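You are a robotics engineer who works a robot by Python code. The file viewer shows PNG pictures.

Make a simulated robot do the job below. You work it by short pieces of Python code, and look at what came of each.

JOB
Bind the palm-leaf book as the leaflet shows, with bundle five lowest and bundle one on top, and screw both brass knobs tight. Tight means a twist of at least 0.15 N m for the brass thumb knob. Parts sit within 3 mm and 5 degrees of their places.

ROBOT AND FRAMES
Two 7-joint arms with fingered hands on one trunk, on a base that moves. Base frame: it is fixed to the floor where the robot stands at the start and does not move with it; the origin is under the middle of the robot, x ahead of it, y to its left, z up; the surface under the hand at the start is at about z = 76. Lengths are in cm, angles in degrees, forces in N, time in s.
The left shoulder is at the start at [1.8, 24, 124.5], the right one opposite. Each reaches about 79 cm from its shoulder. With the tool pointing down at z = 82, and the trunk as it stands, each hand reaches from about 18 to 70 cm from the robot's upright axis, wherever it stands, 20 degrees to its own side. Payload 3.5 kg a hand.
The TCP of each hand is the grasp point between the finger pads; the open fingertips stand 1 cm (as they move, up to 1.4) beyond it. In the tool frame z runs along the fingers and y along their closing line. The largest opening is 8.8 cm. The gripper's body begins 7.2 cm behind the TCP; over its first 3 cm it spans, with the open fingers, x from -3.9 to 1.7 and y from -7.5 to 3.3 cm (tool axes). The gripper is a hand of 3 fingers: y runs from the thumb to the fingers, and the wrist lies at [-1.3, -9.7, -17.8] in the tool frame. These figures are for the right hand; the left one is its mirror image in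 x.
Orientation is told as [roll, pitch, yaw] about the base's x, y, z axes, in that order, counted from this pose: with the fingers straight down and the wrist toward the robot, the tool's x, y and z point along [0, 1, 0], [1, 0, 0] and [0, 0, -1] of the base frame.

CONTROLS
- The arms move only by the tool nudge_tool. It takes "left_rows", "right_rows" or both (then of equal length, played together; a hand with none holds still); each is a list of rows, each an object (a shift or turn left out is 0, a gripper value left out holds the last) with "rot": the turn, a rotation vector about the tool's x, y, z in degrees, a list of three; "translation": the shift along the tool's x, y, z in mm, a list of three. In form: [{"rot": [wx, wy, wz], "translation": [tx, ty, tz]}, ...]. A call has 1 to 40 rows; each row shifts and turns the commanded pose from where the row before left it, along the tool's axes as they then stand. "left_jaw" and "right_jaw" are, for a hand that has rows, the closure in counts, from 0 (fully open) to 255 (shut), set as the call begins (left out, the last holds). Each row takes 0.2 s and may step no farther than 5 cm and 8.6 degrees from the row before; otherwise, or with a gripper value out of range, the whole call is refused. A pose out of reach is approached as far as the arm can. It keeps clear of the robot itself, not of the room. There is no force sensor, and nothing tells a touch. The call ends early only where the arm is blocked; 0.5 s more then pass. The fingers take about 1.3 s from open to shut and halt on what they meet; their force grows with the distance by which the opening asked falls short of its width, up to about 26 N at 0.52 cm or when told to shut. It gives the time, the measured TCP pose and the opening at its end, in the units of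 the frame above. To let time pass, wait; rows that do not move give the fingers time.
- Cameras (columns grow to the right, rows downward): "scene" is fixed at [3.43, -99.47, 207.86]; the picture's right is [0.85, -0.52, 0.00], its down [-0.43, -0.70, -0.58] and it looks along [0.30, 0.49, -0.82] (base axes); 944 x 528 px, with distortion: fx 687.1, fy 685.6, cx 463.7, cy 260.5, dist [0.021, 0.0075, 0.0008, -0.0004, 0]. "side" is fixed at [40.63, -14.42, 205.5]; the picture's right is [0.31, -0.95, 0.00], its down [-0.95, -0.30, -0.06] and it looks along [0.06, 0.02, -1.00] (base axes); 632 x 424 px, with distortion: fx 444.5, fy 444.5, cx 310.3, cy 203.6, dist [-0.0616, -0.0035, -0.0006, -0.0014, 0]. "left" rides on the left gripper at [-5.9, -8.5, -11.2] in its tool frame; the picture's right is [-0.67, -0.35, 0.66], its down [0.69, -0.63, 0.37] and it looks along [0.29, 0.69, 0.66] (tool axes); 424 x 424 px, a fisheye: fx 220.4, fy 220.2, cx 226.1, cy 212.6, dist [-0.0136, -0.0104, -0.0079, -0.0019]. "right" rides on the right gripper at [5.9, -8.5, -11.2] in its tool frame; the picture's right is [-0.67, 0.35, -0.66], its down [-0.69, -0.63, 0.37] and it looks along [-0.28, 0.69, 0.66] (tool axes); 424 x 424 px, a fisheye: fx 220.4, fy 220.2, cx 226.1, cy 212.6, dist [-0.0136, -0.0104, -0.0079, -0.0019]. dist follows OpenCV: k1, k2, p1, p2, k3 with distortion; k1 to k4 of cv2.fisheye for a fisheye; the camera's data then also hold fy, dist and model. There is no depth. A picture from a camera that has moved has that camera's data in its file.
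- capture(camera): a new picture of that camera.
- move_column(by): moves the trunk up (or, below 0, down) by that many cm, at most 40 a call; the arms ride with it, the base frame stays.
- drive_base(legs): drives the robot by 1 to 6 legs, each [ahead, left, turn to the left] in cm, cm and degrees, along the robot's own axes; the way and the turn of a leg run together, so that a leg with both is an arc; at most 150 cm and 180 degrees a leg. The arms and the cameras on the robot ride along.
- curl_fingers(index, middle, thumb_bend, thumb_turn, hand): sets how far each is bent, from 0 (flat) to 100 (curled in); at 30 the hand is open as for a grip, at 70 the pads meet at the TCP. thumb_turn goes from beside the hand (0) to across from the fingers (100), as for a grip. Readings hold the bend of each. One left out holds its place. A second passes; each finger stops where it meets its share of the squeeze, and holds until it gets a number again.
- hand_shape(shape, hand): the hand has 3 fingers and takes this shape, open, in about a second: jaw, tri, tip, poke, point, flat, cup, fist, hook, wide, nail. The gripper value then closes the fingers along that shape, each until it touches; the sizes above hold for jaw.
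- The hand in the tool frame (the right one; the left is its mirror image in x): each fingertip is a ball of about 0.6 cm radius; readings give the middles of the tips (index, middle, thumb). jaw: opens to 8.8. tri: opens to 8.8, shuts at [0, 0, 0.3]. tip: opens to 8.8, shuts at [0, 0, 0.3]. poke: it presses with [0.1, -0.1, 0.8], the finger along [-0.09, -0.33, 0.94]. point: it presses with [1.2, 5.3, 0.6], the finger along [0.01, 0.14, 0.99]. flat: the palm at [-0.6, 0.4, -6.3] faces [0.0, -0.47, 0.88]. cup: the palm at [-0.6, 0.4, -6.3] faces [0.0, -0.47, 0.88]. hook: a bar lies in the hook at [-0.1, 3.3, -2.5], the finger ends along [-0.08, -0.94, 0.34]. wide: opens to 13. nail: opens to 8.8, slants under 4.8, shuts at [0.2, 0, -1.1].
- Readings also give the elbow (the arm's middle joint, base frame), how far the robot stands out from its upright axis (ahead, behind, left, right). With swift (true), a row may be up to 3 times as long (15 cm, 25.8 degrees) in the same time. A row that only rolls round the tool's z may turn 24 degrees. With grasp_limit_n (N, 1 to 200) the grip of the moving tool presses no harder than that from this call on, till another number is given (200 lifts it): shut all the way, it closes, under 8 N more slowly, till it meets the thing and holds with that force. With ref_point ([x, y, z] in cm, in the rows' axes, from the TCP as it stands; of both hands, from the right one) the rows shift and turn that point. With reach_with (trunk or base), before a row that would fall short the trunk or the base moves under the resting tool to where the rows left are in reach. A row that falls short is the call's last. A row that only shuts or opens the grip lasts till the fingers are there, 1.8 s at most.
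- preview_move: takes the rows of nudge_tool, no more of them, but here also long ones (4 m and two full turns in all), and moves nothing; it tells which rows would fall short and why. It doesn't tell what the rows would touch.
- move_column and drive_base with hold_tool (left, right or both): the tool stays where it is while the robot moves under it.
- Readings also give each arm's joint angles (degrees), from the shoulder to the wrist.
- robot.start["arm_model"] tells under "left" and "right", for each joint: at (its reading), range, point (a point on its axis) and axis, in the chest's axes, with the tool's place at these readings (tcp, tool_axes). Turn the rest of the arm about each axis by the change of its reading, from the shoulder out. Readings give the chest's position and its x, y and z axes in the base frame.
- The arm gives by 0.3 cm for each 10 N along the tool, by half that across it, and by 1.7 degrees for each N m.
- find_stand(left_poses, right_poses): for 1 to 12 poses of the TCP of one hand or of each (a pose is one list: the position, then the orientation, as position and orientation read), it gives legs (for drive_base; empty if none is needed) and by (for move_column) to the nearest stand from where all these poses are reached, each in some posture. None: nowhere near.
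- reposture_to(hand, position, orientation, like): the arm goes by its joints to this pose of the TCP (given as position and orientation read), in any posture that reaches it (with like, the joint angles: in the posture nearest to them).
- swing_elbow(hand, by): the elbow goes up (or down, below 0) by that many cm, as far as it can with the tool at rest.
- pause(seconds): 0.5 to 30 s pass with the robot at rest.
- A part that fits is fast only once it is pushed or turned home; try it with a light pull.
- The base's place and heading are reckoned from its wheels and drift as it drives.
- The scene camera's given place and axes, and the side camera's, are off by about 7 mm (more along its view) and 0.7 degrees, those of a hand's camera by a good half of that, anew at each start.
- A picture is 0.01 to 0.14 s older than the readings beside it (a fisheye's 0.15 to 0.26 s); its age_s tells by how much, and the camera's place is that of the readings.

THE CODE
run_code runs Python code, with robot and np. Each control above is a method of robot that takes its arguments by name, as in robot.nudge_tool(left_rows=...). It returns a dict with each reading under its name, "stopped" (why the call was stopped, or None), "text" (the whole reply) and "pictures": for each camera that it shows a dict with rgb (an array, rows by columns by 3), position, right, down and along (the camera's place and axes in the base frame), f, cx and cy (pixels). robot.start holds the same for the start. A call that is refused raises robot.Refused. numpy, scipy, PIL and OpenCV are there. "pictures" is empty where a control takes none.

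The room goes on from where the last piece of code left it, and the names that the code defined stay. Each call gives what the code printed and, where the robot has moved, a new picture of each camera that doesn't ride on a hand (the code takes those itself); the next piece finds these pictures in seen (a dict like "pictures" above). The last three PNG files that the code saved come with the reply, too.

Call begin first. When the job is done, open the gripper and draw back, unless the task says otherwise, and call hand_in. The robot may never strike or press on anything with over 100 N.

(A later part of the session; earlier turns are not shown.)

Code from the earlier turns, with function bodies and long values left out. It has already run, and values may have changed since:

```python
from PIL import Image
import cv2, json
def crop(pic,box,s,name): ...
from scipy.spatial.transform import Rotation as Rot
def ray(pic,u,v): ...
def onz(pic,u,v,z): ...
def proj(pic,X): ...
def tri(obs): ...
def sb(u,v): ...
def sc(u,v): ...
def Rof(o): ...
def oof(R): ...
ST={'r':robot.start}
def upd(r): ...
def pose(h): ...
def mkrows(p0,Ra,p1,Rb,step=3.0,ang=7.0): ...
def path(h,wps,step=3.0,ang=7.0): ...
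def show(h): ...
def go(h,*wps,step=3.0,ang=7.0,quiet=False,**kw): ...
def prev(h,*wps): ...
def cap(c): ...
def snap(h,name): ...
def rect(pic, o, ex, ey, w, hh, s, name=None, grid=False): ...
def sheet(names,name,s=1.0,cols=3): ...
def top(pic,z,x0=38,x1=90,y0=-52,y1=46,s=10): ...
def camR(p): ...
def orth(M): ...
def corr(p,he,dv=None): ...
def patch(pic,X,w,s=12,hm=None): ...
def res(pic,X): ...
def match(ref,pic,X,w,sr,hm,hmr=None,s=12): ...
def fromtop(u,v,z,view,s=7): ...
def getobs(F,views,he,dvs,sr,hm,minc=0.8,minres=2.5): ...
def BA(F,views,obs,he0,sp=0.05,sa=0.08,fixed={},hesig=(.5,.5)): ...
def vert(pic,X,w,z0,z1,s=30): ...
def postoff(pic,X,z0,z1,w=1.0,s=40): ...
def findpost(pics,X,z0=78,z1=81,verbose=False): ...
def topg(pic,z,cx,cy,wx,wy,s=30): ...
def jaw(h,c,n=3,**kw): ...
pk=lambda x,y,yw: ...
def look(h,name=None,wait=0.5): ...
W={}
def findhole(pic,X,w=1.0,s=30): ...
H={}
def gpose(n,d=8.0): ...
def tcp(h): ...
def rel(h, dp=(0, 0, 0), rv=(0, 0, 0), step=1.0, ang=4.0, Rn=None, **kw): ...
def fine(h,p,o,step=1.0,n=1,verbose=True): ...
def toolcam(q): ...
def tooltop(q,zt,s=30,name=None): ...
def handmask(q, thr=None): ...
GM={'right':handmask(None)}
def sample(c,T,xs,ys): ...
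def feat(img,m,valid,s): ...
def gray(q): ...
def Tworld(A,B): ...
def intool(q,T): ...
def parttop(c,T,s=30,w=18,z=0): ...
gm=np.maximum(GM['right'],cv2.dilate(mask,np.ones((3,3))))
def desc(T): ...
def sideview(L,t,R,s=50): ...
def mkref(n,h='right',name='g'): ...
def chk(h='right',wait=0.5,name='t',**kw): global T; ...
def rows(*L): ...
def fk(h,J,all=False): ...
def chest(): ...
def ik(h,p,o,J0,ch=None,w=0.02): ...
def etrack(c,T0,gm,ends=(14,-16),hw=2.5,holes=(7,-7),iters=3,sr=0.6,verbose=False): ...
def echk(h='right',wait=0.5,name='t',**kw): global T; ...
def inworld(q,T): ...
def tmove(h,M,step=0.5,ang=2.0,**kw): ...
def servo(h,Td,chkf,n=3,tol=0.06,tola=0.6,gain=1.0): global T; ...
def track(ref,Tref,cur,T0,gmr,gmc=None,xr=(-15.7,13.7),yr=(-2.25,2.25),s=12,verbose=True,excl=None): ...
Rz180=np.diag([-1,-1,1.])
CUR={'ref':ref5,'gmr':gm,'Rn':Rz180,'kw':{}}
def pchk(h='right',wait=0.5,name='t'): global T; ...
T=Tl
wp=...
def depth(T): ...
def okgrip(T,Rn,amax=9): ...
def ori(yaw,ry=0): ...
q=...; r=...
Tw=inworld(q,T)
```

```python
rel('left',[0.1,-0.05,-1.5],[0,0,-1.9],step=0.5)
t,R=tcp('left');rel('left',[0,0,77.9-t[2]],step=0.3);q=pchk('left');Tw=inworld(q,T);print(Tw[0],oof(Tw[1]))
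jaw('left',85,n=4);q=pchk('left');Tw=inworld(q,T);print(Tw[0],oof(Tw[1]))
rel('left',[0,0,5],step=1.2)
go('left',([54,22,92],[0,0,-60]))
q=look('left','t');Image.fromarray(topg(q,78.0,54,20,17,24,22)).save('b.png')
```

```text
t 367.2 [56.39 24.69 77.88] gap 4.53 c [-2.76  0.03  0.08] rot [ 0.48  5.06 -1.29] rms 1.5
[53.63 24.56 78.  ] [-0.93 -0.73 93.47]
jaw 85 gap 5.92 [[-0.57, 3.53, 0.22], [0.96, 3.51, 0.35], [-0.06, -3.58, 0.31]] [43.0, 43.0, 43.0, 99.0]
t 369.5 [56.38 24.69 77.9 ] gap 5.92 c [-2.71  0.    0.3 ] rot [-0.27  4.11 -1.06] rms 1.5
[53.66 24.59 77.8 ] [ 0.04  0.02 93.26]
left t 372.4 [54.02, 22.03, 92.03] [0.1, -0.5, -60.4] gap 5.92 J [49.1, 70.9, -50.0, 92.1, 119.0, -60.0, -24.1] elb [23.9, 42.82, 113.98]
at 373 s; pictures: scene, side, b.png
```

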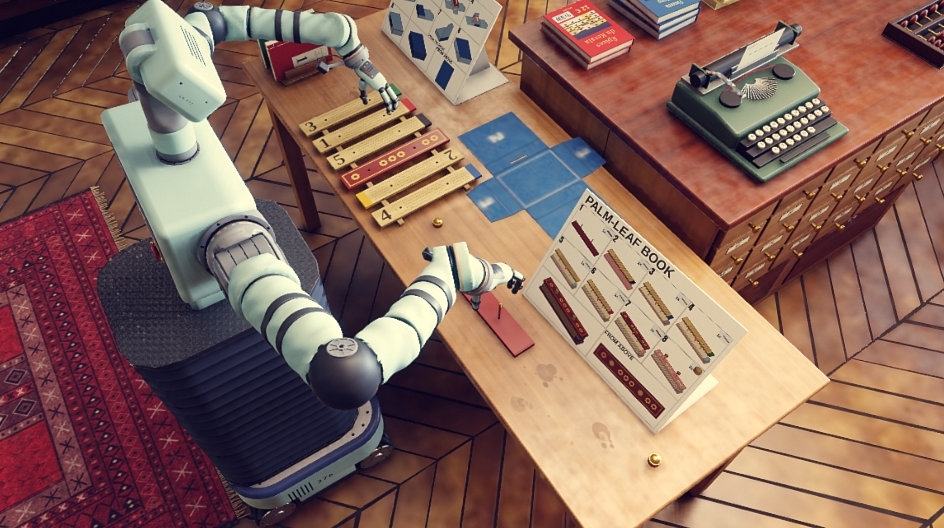

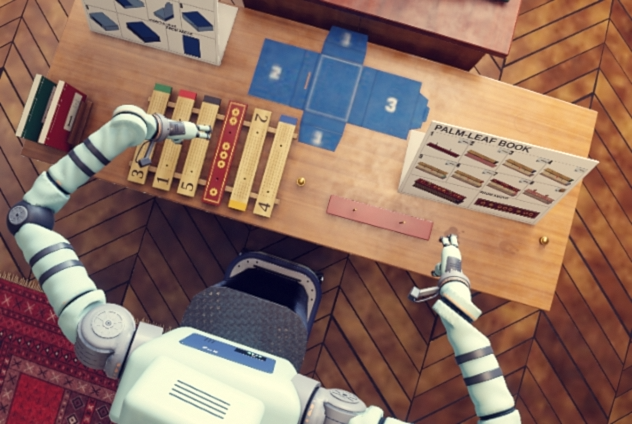

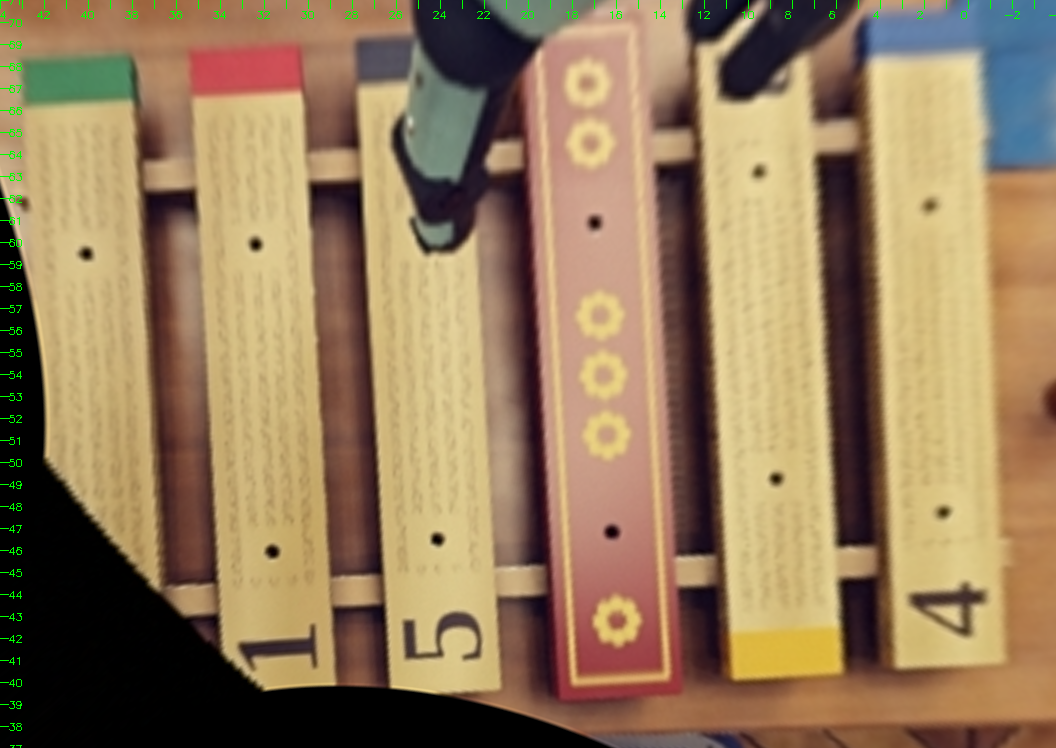

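```python
go('left',([48,30,104],[0,0,-20]),([44,36,108],[0,0,0]))
r=upd(robot.drive_base(legs=[[2.5,21,0]]));print(r['robot x, y, heading'],r['chest position'],r['trunk travel left (down, up)'])
J,e,el=ik('right',[50,-28,94],[0,0,5],[20,30,20,100,60,-90,20]);print(J,e,el)
r=upd(robot.reposture_to(hand='right',position=[50,-28,94],orientation=[0,0,5],like=[float(j) for j in J]));show('right')
prev('right',([54.5,24.5,84],[0,0,93]),([54.5,24.5,77.8],[0,0,93]))
prev('right',([53.5,40,84],[0,0,93]),([53.5,40,77.8],[0,0,93]))
```

```text
left t 375.7 [43.94, 35.78, 107.76] [0.2, 0.1, 0.4] gap 5.92 J [46.9, 120.6, -48.5, 123.5, 103.0, -46.4, 45.6] elb [7.19, 44.32, 132.83]
[5.55, 14.44, -0.1] [5.72, 14.96, 119.53] [-27.1, 18.4]
[  11.   40.   21.  112.   79. -106.   31.] 0.0 [ 16. -29.  97.]
right t 380.1 [49.97, -28.03, 93.99] [0.0, -0.1, 4.6] gap 7.0 J [10.2, 41.9, 19.5, 112.0, 79.3, -104.4, 32.4] elb [15.29, -29.87, 97.72]
every row is in reach
right fingertips at the last pose, as now bent (base frame): [[53.4, 28.4, 77.4], [54.8, 28.6, 77.4], [54.4, 20.6, 77.5]]
right hand would fall short: row 7, 8 (row 7: the arm is stretched; short by 3.3 cm and 4.0 degrees; the last pose is in reach with the trunk moved by -15.0 cm; with reach_with the robot looks for a place from which the rows are in reach)
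right fingertips at the last pose, as now bent (base frame): [[52.3, 43.9, 77.4], [53.7, 44.1, 77.4], [53.3, 36.1, 77.5]]
at 380 s; pictures: scene, side
```

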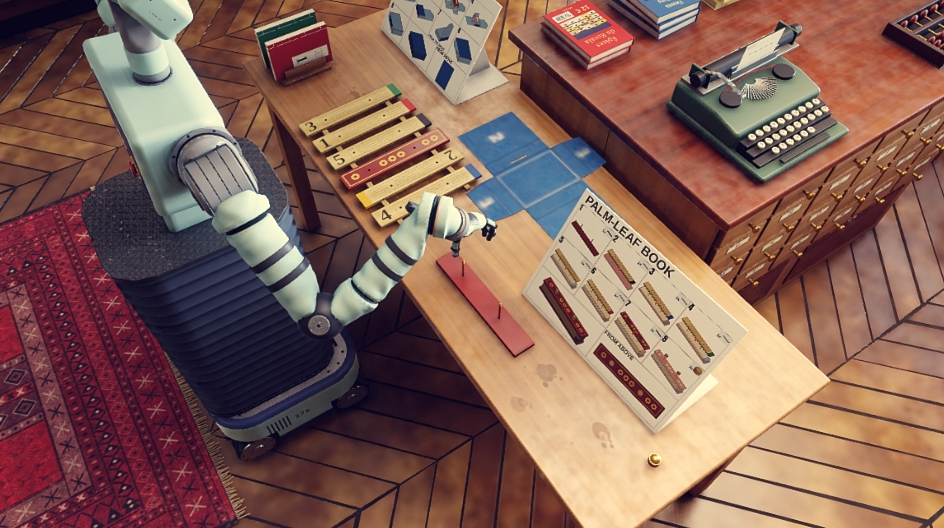

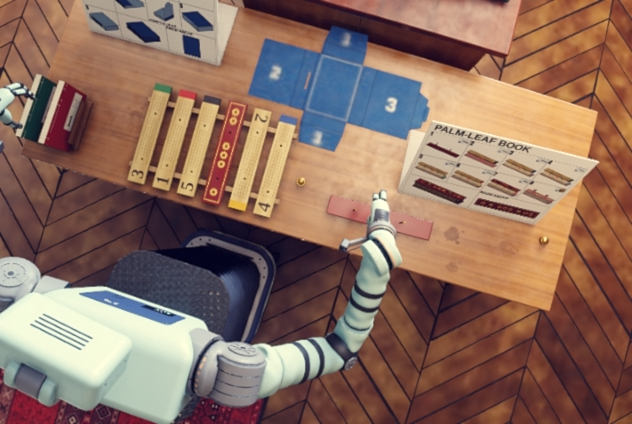

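```python
jaw('right',80,n=2)
for k,w in {'p3':([50,-39,89],[0,0,0]),'p2':([51,-27,89],[0,0,40]),'p1':([52,-16,88],[0,0,20]),'p5':([50.8,-32.2,85],[0,0,3])}.items():
    go('right',w);q=look('right',k)
PL=findpost([W[k] for k in ['p1','p2','p3','p5']],[50.4,-24.3],verbose=True)
PR=findpost([W[k] for k in ['p1','p2','p3']],[51.1,-38.2],verbose=True)
print(np.linalg.norm(PL-PR),np.degrees(np.arctan2((PR-PL)[0],-(PR-PL)[1])))
Image.fromarray(np.vstack([np.hstack([vert(W[k],[*X,80],2,75,85,40) for k in ['p1','p2','p3','p5']]) for X in (PL,PR)])).save('a.png')
TB=Tworld(np.array([*PL,76.95]),np.array([*PR,76.95]))
for k in ['p1','p2','p3','p5']:
    Tk=etrack(W[k],TB,gm,ends=(14.5,-16.5),hw=2.75,holes=(),sr=0.4,verbose=True);print(Tk[0],oof(Tk[1]))
Image.fromarray(np.vstack([parttop(W[k],TB) for k in ['p1','p2','p3','p5']])).save('b.png');print(TB[0])
```

```text
jaw 80 gap 6.07 [[0.5, 3.52, 0.4], [-0.88, 3.54, 0.47], [0.02, -3.44, 0.27]] [44.0, 43.0, 42.0, 99.0]
right t 382.9 [50.02, -38.88, 88.86] [0.3, 0.3, 0.6] gap 5.88 J [10.2, 41.5, 27.7, 90.9, 76.2, -93.1, 9.9] elb [14.83, -29.9, 97.64]
right t 385.1 [51.14, -27.05, 89.1] [-0.4, 0.3, 39.8] gap 5.88 J [14.8, 41.2, 16.9, 94.2, 97.0, -103.8, -9.3] elb [17.57, -29.66, 98.3]
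right t 386.9 [51.79, -15.97, 88.07] [-0.1, 0.1, 19.9] gap 5.88 J [13.8, 29.2, 5.9, 112.2, 69.3, -100.4, 22.9] elb [17.38, -23.78, 93.59]
right t 389.0 [50.71, -32.36, 85.1] [-0.1, 0.0, 3.3] gap 5.88 J [8.5, 34.8, 21.2, 97.1, 68.5, -88.8, 11.7] elb [14.33, -27.0, 95.36]
[ 50.34 -24.32] res [-0.02 -0.05 -0.03  0.09] w [np.float64(0.4), np.float64(0.425), np.float64(0.4), np.float64(0.4)]
[ 51.03 -38.41] res [ 0.01 -0.04  0.02] w [np.float64(0.45), np.float64(0.4), np.float64(0.375)]
14.098538791313493 2.7889435740069195
etrack n 139 med 0.024132478021774154 bias -0.0011252889440226976
[ 50.86 -31.53  76.6 ] [-1.12  1.43  2.27]
etrack n 145 med 0.023148427807538133 bias -0.10777440816919927
[ 50.65 -31.31  77.18] [ 1.59 -1.46  3.08]
etrack n 118 med 0.0212966865715285 bias -0.0011694851459967744
[ 50.94 -31.14  76.31] [ 2.52 -1.16  3.4 ]
etrack n 130 med 0.020868430752706404 bias -0.1136648383004263
[ 50.47 -31.48  77.26] [0.62 0.19 2.81]
[ 50.68 -31.37  76.95]
at 389 s; pictures: scene, side, a.png, b.png
```

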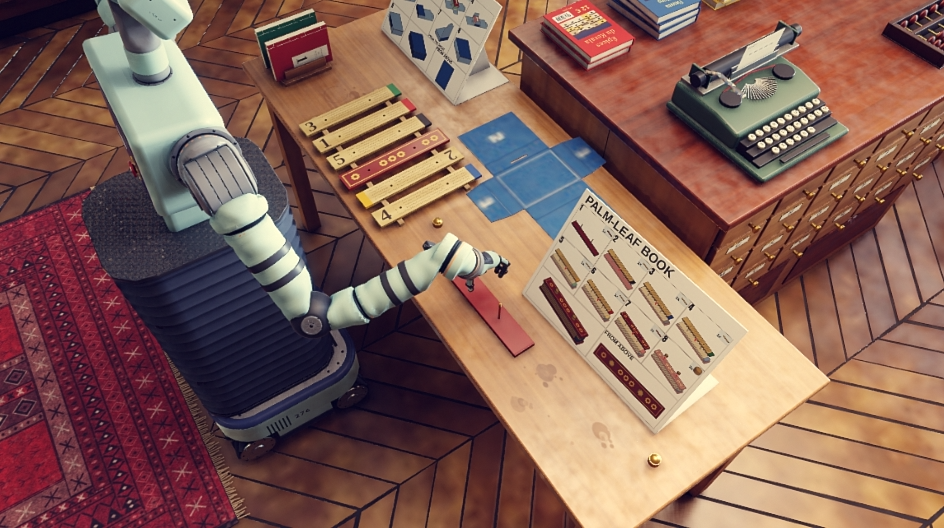

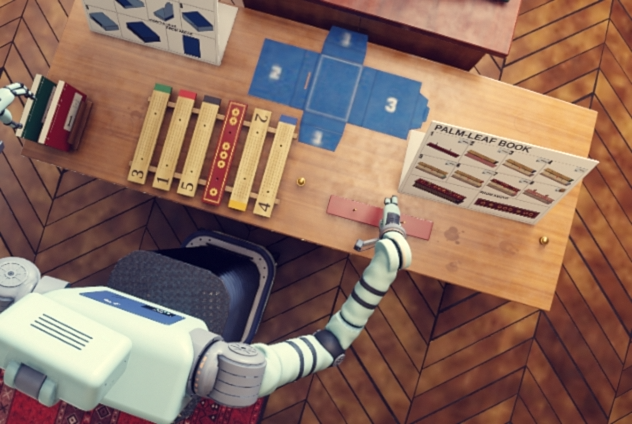

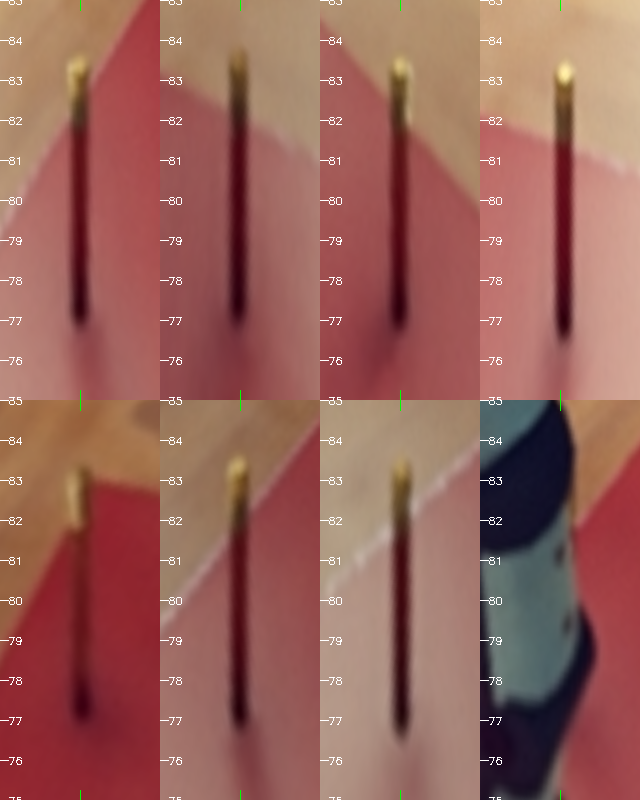

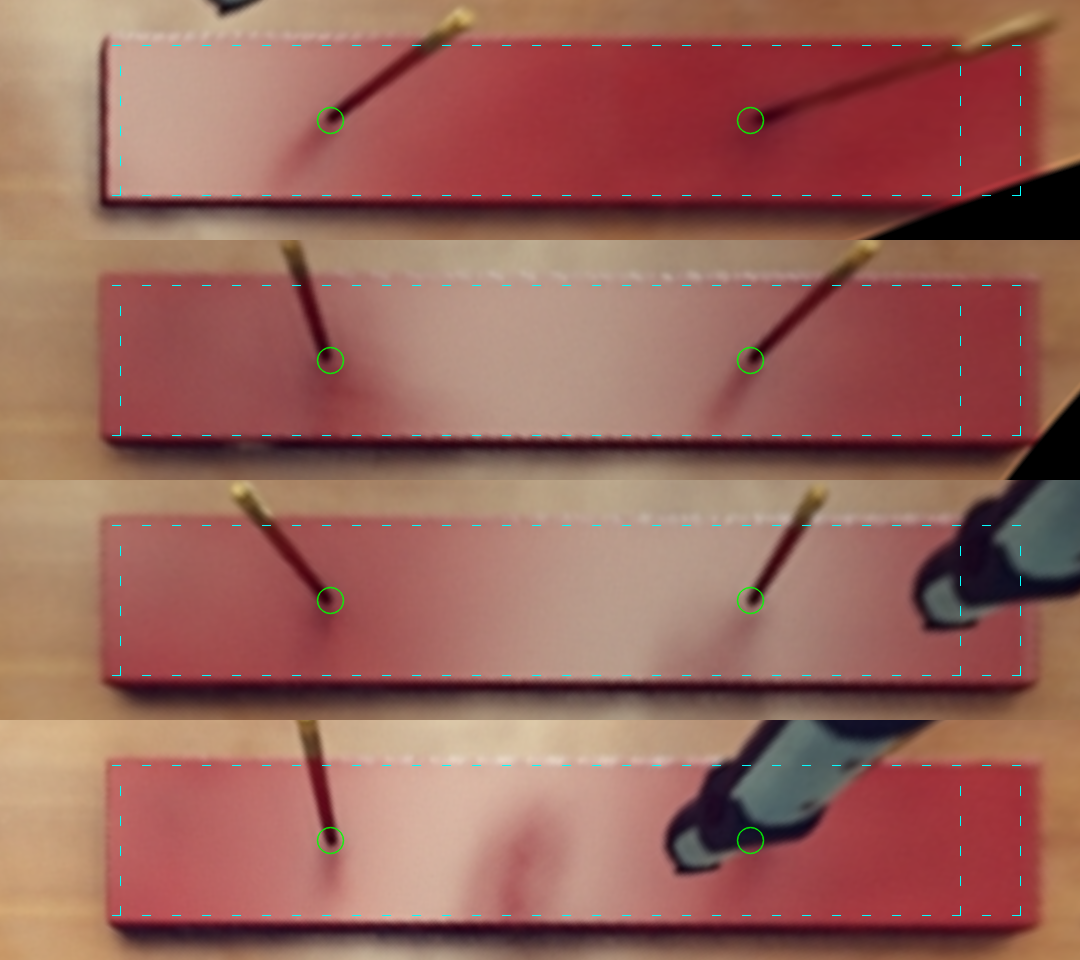

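```python
def edgeoff(pic,TB,xa,xb,s=40):
    t,R=TB;im=rect(pic,t+xa*R[:,0]-2.2*R[:,1],-R[:,0],-R[:,1],xa-xb,1.2,s).astype(float)
    pr=cv2.GaussianBlur(im[...,0].mean(1)[:,None],(1,0),0,sigmaY=1.5)[:,0];g=-np.gradient(pr);i=g[1:-1].argmax()+1
    di=0.5*(g[i-1]-g[i+1])/(g[i-1]-2*g[i]+g[i+1]);return -2.2-(i+di)/s
for k in ['p1','p2','p3','p5']:print(k,[round(edgeoff(W[k],TB,a,b),3) for a,b in [(13,8),(8,3),(-3,-6),(-9,-15)]],round(postoff(W[k],PL,77.3,79)[1],3))
def cycle_pick(n,h='right',d=8.0,zt=78.02,dep=-0.17,view=None,force=6,op=80):
    global T
    A0,B0=H[n];c,yw=gpose(n,d)
    if h=='left': yw=(yw+180)%360-180
    go(h,([c[0],c[1]-1,87],[0,0,yw-40]) if view is None else view)
    q=look(h,'v'+n);A=findhole(q,[*A0[:2],zt]);B=findhole(q,[*B0[:2],zt]);print('holes',A,B,np.linalg.norm(A-B),'moved',A-A0)
    assert abs(np.linalg.norm(A-B)-14)<0.2
    H[n]=(A,B);c,yw=gpose(n,d)
    go(h,([c[0],c[1],84],[0,0,yw]),([c[0],c[1],zt+1.8],[0,0,yw]),step=2)
    fine(h,[c[0],c[1],zt+1.3],[0,0,yw])
    return c,yw
H['5']=(np.array([46.5,24.1,78.02]),np.array([60.5,24.9,78.02]))
go('right',([52,-10,89],[0,0,30]))
c,yw=cycle_pick('5',d=7.95)
ref,Tref=mkref('5',name='r5');desc(Tref);T=Tref
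CUR.update(ref=(ref,Tref),gmr=gm,Rn=np.eye(3))
Image.fromarray(parttop(ref,Tref)).save('a.png')
```

```text
p1 [np.float64(-2.627), np.float64(-2.647), np.float64(-2.673), np.float64(-2.663)] -0.017
p2 [np.float64(-2.582), np.float64(-2.608), np.float64(-2.635), np.float64(-2.683)] -0.054
p3 [np.float64(-2.691), np.float64(-2.694), np.float64(-2.71), np.float64(-2.748)] -0.035
p5 [np.float64(-2.735), np.float64(-2.735), np.float64(-2.772), np.float64(-2.815)] 0.086
right t 392.2 [52.08, -10.09, 89.2] [0.1, -0.4, 29.7] gap 5.88 J [17.8, 28.1, -0.4, 113.7, 72.3, -102.7, 22.6] elb [19.31, -22.79, 93.77]
right t 395.1 [54.22, 23.72, 86.77] [0.0, 0.0, 53.3] gap 5.88 J [52.1, 10.8, -47.0, 83.6, 59.7, -79.0, 30.9] elb [33.63, -9.03, 100.06]
holes [46.65 23.93 78.02] [60.66 24.73 78.02] 14.038509185775474 moved [ 0.15 -0.17  0.  ]
right t 398.0 [54.92, 24.16, 79.98] [0.2, 0.0, 93.3] gap 5.88 J [57.9, 3.5, -44.8, 50.5, 90.9, -74.1, -36.0] elb [35.2, -4.45, 102.09]
fine [54.76 24.23 79.35] [-0.09 -0.01 93.58] err [ 0.16 -0.16  0.03] read [54.75, 24.11, 79.16] [0.0, 0.1, 93.6]
centre [1.04 0.24 1.34] rot [-0.    0.11  0.32] holes [8.04 0.28 1.32] [-5.96  0.2   1.35]
at 399 s; pictures: scene, side, a.png
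```

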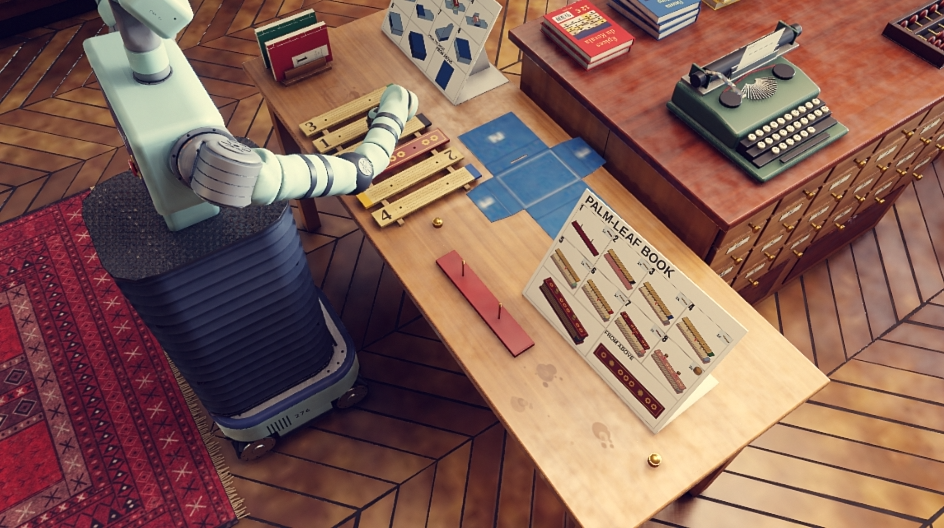

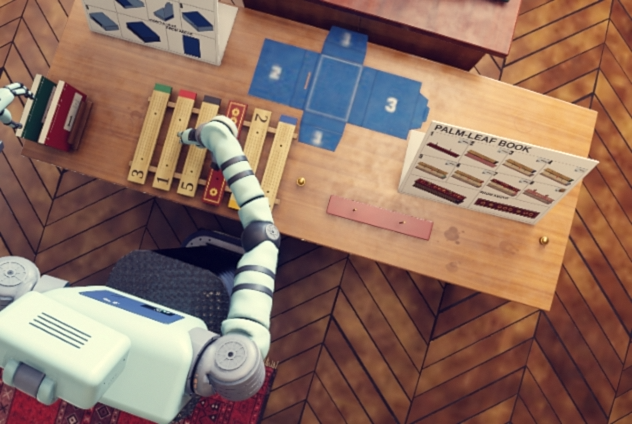

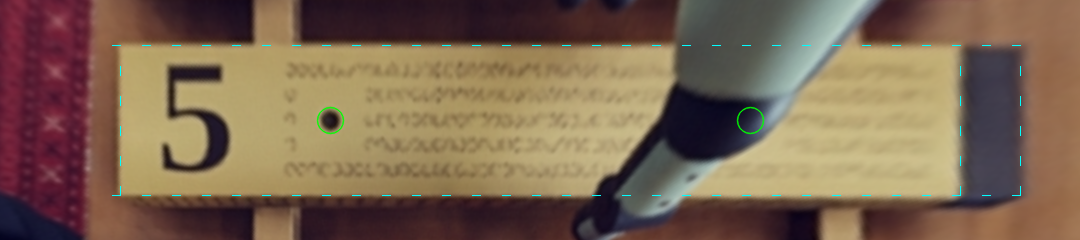

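```python
def refine(n,h='right',zt=78.02,**kw):
    q=W['v'+n];A,B=H[n];o=q['position'];k=14.0/np.linalg.norm(A-B)
    Tv=Tworld(o+(A-o)*k,o+(B-o)*k)
    cr=toolcam(W['r'+n]);T0=intool(W['r'+n],Tworld(A,B))
    T1=track(q,Tv,cr,T0,GM[h],GM[h],**kw)
    return cr,T1
ref,T1=refine('5');desc(T1)
Te=etrack(ref,Tref,gm,verbose=True);desc(Te)
CUR['ref']=(ref,T1);T=T1
TG=(np.array([0.92,-0.05,-0.17]),np.eye(3))
servo('right',TG,pchk,n=3,gain=0.7,tol=0.09)
```

```text
track d [-0.07  0.02 -0.05  0.24  0.32  0.01] rms 0.790301501750946 sig 4.362978
centre [1.03 0.18 1.29] rot [0.24 0.43 0.33] holes [8.03 0.22 1.24] [-5.97  0.14  1.34]
etrack n 125 med 0.011849765584677003 bias 0.008524109847338554
centre [1.03 0.17 1.28] rot [-0.33  0.19  0.48] holes [8.03 0.23 1.26] [-5.97  0.12  1.31]
t 401.2 [54.44 24.54 77.94] gap 5.88 c [ 0.77 -0.17 -0.13] rot [ 0.13  0.34 -0.1 ] rms 0.5
t 402.2 [54.48 24.28 77.84] gap 5.88 c [ 0.86 -0.03 -0.1 ] rot [-0.3   0.01 -0.11] rms 0.4
t 403.4 [54.58 24.46 77.87] gap 5.88 c [ 0.92  0.   -0.15] rot [ 0.17 -0.17 -0.08] rms 0.4
at 403 s; pictures: scene, side
```

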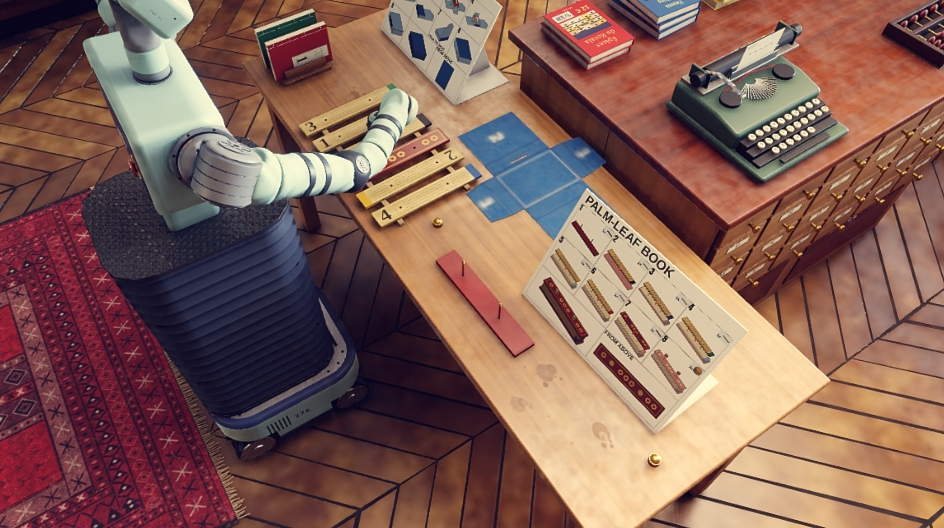

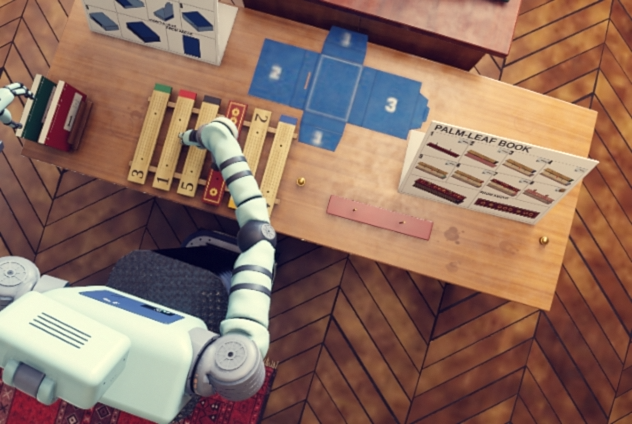

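```python
def carry(h,wps,Rn,step=1.5,ang=4):
    for w in wps:
        r=go(h,w,step=step,ang=ang,quiet=True);q=pchk(h)
        if r['stopped'] or not okgrip(T,Rn,6) or ST['rms']>4: print('GRIP?');return False
    show(h);return True
jaw('right',255,n=7,grasp_limit_n=6);pchk()
rel('right',[0,0,1.5],step=0.4);pchk()
ok=carry('right',[([54.5,24,81.5],[0,0,93]),([53,8,81.5],[0,0,60]),([52,-5,85],[0,0,25]),([51,-18,86],[0,0,5]),([50.73,-32.3,85.5],[0,0,2.8])],np.eye(3))
crop(W['t'],(0,0,424,424),2.3,'a.png')
```

```text
jaw 255 gap 4.6 [[0.45, 2.83, 0.37], [-0.94, 2.85, 0.32], [0.0, -3.07, 0.26]] [50.0, 50.0, 48.0, 100.0]
t 405.8 [54.58 24.46 77.86] gap 4.6 c [ 0.93 -0.1  -0.19] rot [ 0.13 -0.08 -0.09] rms 0.5
t 407.4 [54.66 24.45 79.24] gap 4.6 c [ 0.94 -0.1  -0.19] rot [ 0.09  0.15 -0.09] rms 0.5
t 408.7 [54.44 24.01 81.56] gap 4.6 c [ 0.94 -0.1  -0.19] rot [ 0.1   0.16 -0.1 ] rms 0.5
t 411.9 [53.02  7.97 81.6 ] gap 4.54 c [ 0.91 -0.1  -0.1 ] rot [ 0.68 -2.42 -0.17] rms 1.6
t 415.1 [52.03 -4.97 84.93] gap 4.48 c [ 0.93 -0.1  -0.13] rot [ 1.25 -2.29  0.24] rms 1.6
t 417.9 [ 50.96 -18.17  85.92] gap 4.48 c [ 0.94 -0.08 -0.11] rot [ 1.26 -2.46  0.26] rms 1.8
t 421.5 [ 50.75 -32.06  85.61] gap 4.48 c [ 0.95 -0.08 -0.1 ] rot [ 1.3  -2.49  0.33] rms 1.9
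right t 421.5 [50.66, -32.18, 85.61] [0.0, -0.2, 3.1] gap 4.48 J [3.6, 64.9, -5.0, 98.0, 74.1, -58.7, 25.2] elb [12.04, -36.61, 105.99]
at 421 s; pictures: scene, side, a.png
```

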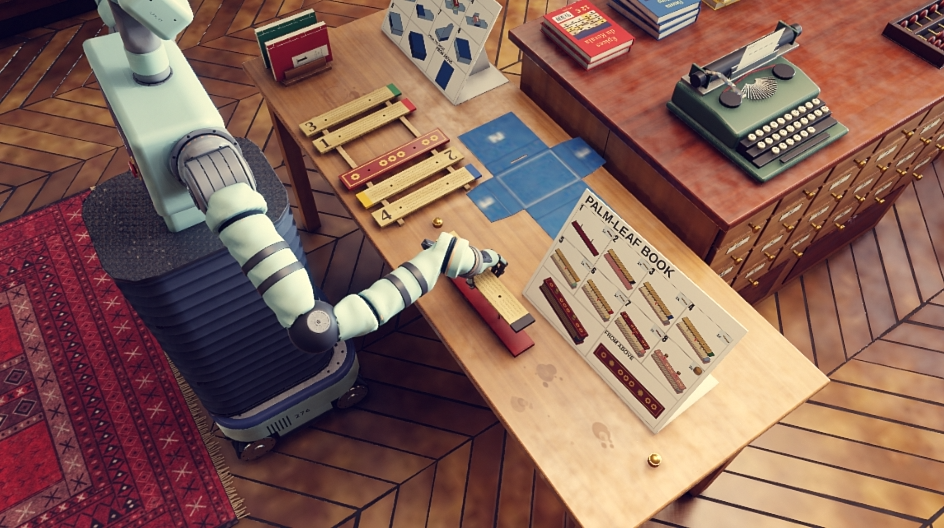

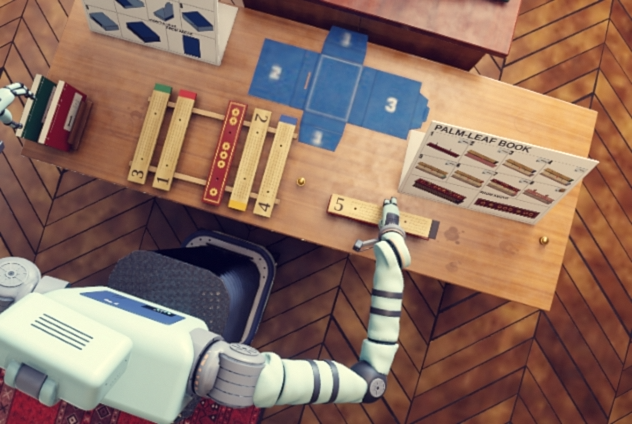

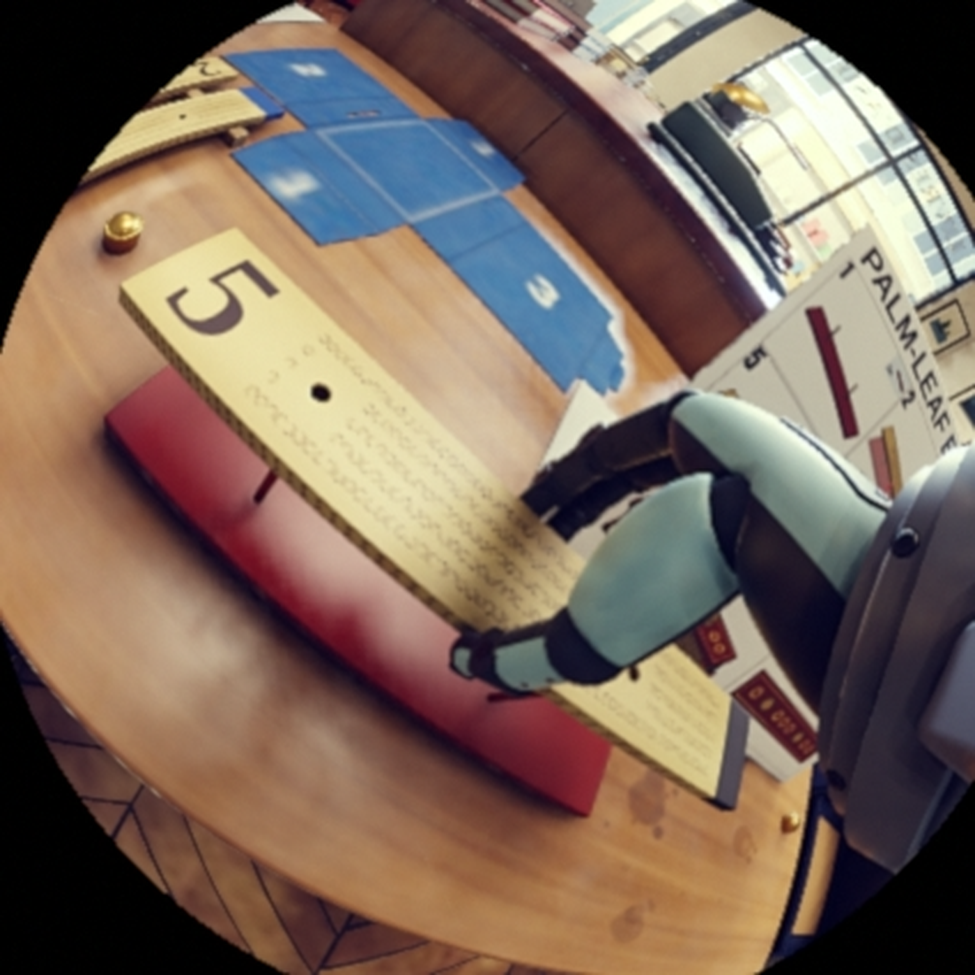

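```python
SEG=[(13,8),(8,3),(-3,-6),(-9,-15)]
EM=np.mean([[edgeoff(W[k],TB,a,b) for a,b in SEG] for k in ['p1','p2','p3','p5']],0)
def holeerr(q,T,th=0.8,zpost=(77.3,78.6),use=True,pr=True):
    Tw=inworld(q,T);hl=Tw[0]+7*Tw[1][:,0]+th*Tw[1][:,2];hr=Tw[0]-7*Tw[1][:,0]+th*Tw[1][:,2]
    de=np.array([edgeoff(q,TB,a,b) for a,b in SEG])-EM
    ex,o,w=postoff(q,PL,*zpost)
    d=np.zeros(2)
    if use:
        n=TB[1][:2,1];d=np.linalg.solve(np.array([n,ex]),[np.median(de),o])
        if np.abs(d).max()>0.35: print('odd d',d);d=np.zeros(2)
    m=(PL+PR)/2;u=(PL-PR)/np.linalg.norm(PL-PR)
    eL=hl[:2]-(m+7*u+d);eR=hr[:2]-(m-7*u+d)
    if pr: print('   eL',eL,'eR',eR,'z',round(hl[2],2),round(hr[2],2),'de',de,'o %.2f'%o,'d',d)
    return eL,eR,hl,hr,Tw
def align(h,zlow,n=4,tol=0.06,gain=0.8,tilt=None,**kw):
    q=W['t']
    for i in range(n):
        eL,eR,hl,hr,Tw=holeerr(q,T,**kw)
        dz=zlow-min(hl[2],hr[2])
        if max(np.linalg.norm(eL),np.linalg.norm(eR))<tol and abs(dz)<0.2: return True
        g=1.0 if i==0 else gain
        u=(hl-hr)[:2]/np.linalg.norm((hl-hr)[:2]);dy=-np.degrees((u[0]*(eL-eR)[1]-u[1]*(eL-eR)[0])/14)
        rv=np.array([0,0,dy])*g
        if tilt is not None and i==0:
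            cur=np.degrees(np.arcsin((hr[2]-hl[2])/14));rv=rv+np.array([u[1],-u[0],0])*(cur-tilt)
            rv=rv+np.array([u[0],u[1],0])*np.degrees(-np.cross([u[0],u[1],0],[Tw[1][0,1],Tw[1][1,1],0])[2]*Tw[1][2,1])
        Rr=Rot.from_rotvec(np.radians(rv)).as_matrix();t=q['tcp'][0]
        hl2=t+Rr@(hl-t);hr2=t+Rr@(hr-t)
        dp=np.array([*(-g*(eL+eR)/2-((hl2+hr2-hl-hr)/2)[:2]),zlow-min(hl2[2],hr2[2])])
        rel(h,dp,rv,step=0.3,ang=1,Rn=q['tcp'][1]);q=pchk(h)
    eL,eR,*_=holeerr(q,T,**kw)
    return max(np.linalg.norm(eL),np.linalg.norm(eR))<tol
print(align('right',83.85,tilt=2.0))
```

```text
eL [-0.09  0.25] eR [-0.11  0.26] z 84.6 85.22 de [0.01 0.02 0.04 0.05] o 0.06 d [ 0.03 -0.05]
t 423.0 [ 50.81 -32.32  84.72] gap 4.48 c [ 0.95 -0.08 -0.1 ] rot [ 1.36 -2.5   0.33] rms 2.0
   eL [0.01 0.02] eR [0.01 0.03] z 83.78 84.27 de [-0.04 -0.02 -0.    0.05] o 0.07 d [-0.01 -0.08]
True
at 423 s; pictures: scene, side
```

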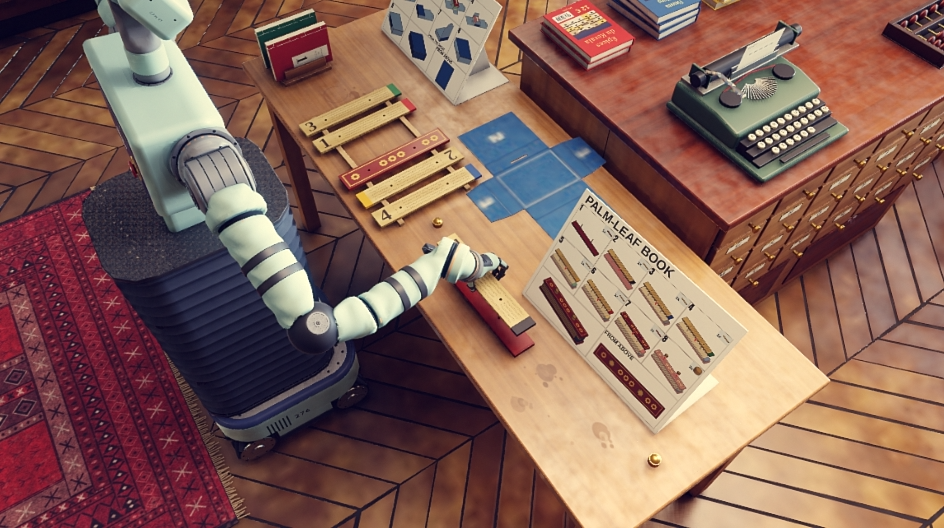

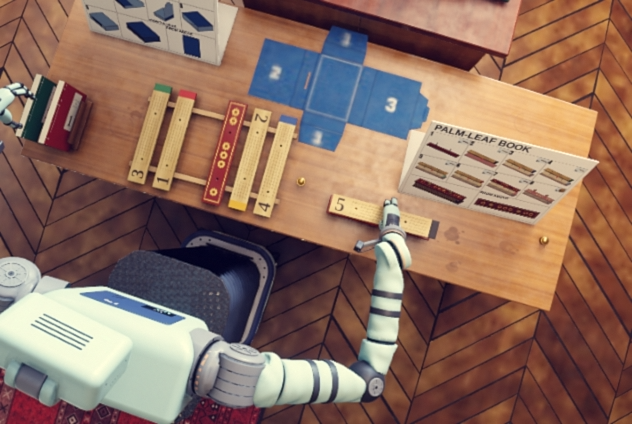

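```python
def down(h,steps,**kw):
    T0=T
    for s in steps:
        rel(h,[0,0,-s],step=0.2);q=pchk(h);eL,eR,hl,hr,Tw=holeerr(q,T,**kw)
        if np.degrees(Rot.from_matrix(T[1]@T0[1].T).magnitude())>2.0 or abs(depth(T)-depth(T0))>0.12:
            print('SHIFTED');return False
    return True
ok=down('right',[0.4,0.4,0.4,0.5])
crop(W['t'],(40,60,380,400),3,'a.png')
```

```text
t 424.1 [ 50.85 -32.46  84.21] gap 4.48 c [ 0.95 -0.08 -0.11] rot [ 1.32 -2.48  0.34] rms 1.9
   eL [0.06 0.07] eR [0.03 0.08] z 83.28 83.77 de [-0.03 -0.03 -0.01 -0.02] o 0.25 d [-0.01 -0.26]
t 425.5 [ 50.72 -32.3   83.78] gap 4.48 c [ 0.95 -0.07 -0.1 ] rot [ 1.31 -2.53  0.33] rms 1.9
   eL [0.12 0.03] eR [0.11 0.04] z 82.85 83.32 de [-0.21 -0.21 -0.27 -0.14] o -0.01 d [-0.21 -0.05]
t 426.6 [ 50.83 -32.3   83.46] gap 4.48 c [ 0.95 -0.08 -0.1 ] rot [ 1.39 -2.52  0.34] rms 2.0
   eL [0.03 0.03] eR [-0.    0.04] z 82.53 83.0 de [ 0.   -0.01 -0.15 -0.  ] o 0.05 d [-0.   -0.06]
t 428.0 [ 50.98 -32.38  83.06] gap 4.44 c [ 0.95 -0.11 -0.1 ] rot [ 1.68 -2.43  0.35] rms 1.8
   eL [0.16 0.01] eR [0.13 0.02] z 82.15 82.6 de [ 0.04  0.07 -0.09 -0.12] o 0.11 d [-0.02 -0.12]
at 428 s; pictures: scene, side, a.png
```

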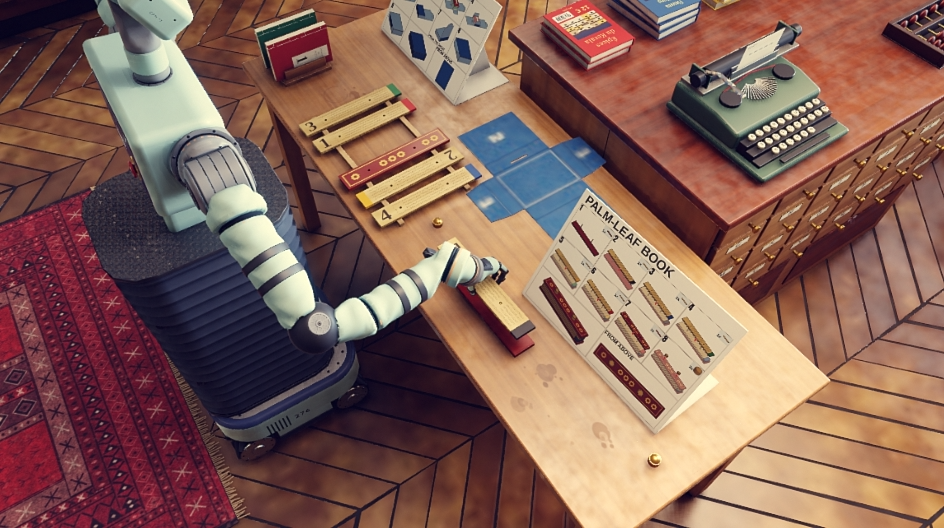

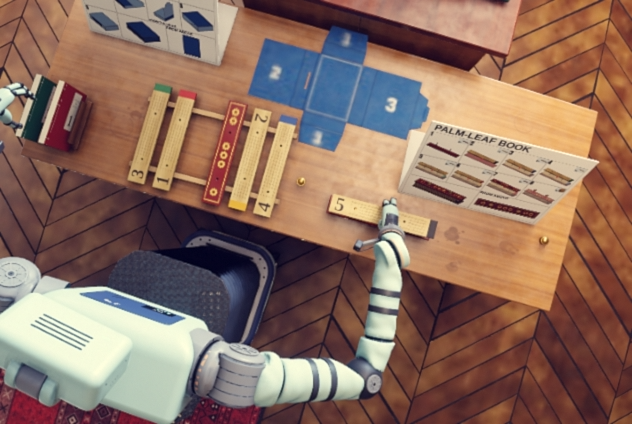

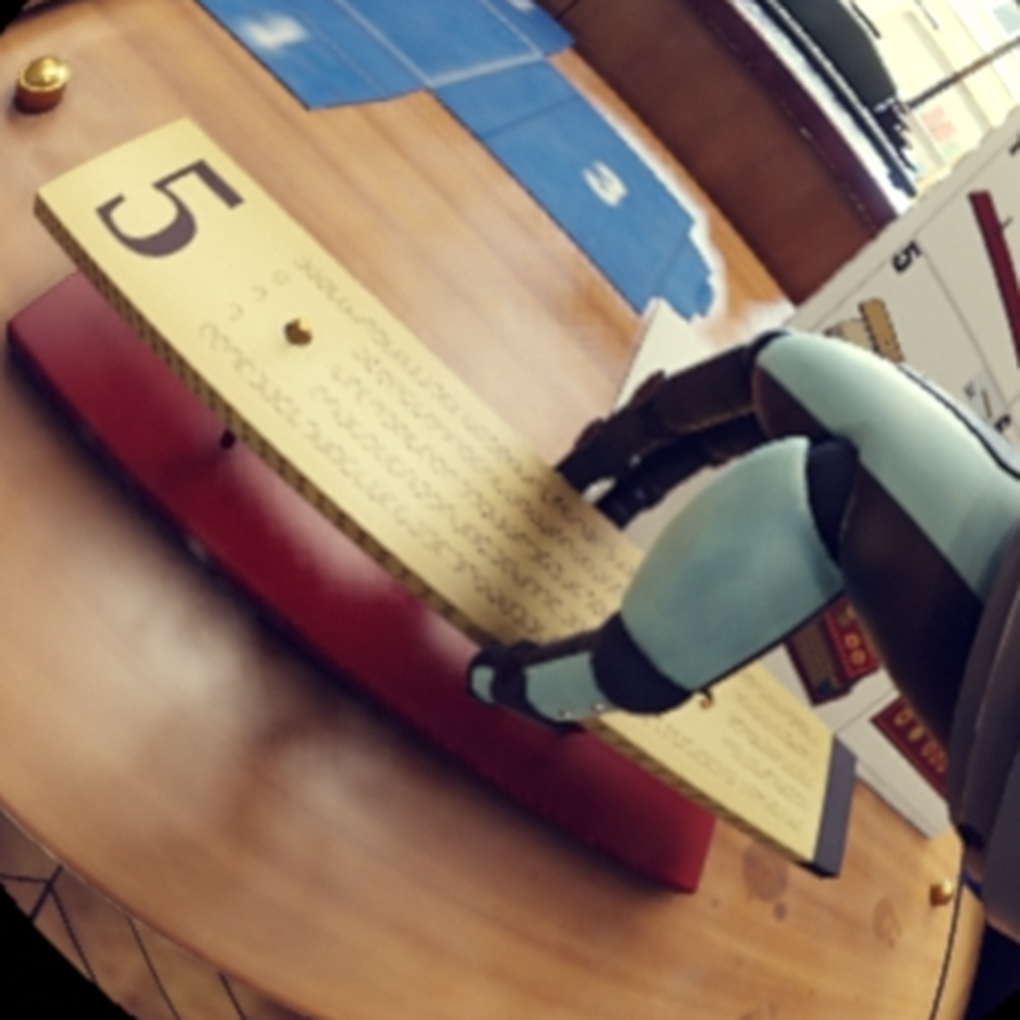

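```python
def level(h,dxy=(0,0),dz=0):
    q=W['t'];Tw=inworld(q,T);z=Tw[1][:,2];rv=np.cross(z,[0,0,-1.]);Rr=Rot.from_rotvec(rv).as_matrix();t=q['tcp'][0]
    c2=t+Rr@(Tw[0]-t);dp=Tw[0]-c2+np.array([dxy[0],dxy[1],dz])
    rel(h,dp,np.degrees(rv),step=0.25,ang=0.7,Rn=q['tcp'][1]);return pchk(h)
def slide(h,zbot,th=0.8,stp=1.2):
    T0=T
    while True:
        q=W['t'];Tw=inworld(q,T);zb=Tw[0][2]-th
        if zb<zbot+0.08: return True
        s=min(stp,zb-zbot);m=(PL+PR)/2
        rel(h,[*(np.clip((m-Tw[0][:2])*0.3,-.04,.04)),-s],step=0.25);q=pchk(h)
        if np.degrees(Rot.from_matrix(T[1]@T0[1].T).magnitude())>2.5 or abs(depth(T)-depth(T0))>0.12:
            print('SHIFTED');return False
        if s<stp: return True
level('right',(-0.08,0),-0.5)
print(slide('right',77.15))
Tw=inworld(W['t'],T);print(Tw[0],oof(Tw[1]))
crop(W['t'],(40,60,380,400),3,'a.png')
```

```text
t 429.5 [ 50.84 -32.43  82.48] gap 4.44 c [ 0.96 -0.08 -0.1 ] rot [ 1.71 -2.04  0.33] rms 2.0
t 431.5 [ 50.92 -32.2   81.2 ] gap 4.51 c [ 0.96 -0.1  -0.13] rot [ 1.01 -1.78  0.36] rms 2.4
t 433.2 [ 50.87 -32.2   80.01] gap 4.51 c [ 0.96 -0.11 -0.13] rot [ 1.11 -1.77  0.39] rms 2.4
t 435.0 [ 50.81 -32.49  78.87] gap 4.51 c [ 0.96 -0.1  -0.13] rot [ 1.26 -1.83  0.34] rms 2.2
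t 436.8 [ 50.72 -32.46  78.01] gap 4.53 c [ 0.95 -0.13 -0.14] rot [ 1.11 -2.36  0.31] rms 2.2
True
[ 50.55 -31.53  78.18] [-0.16 -0.52  2.53]
at 437 s; pictures: scene, side, a.png
```

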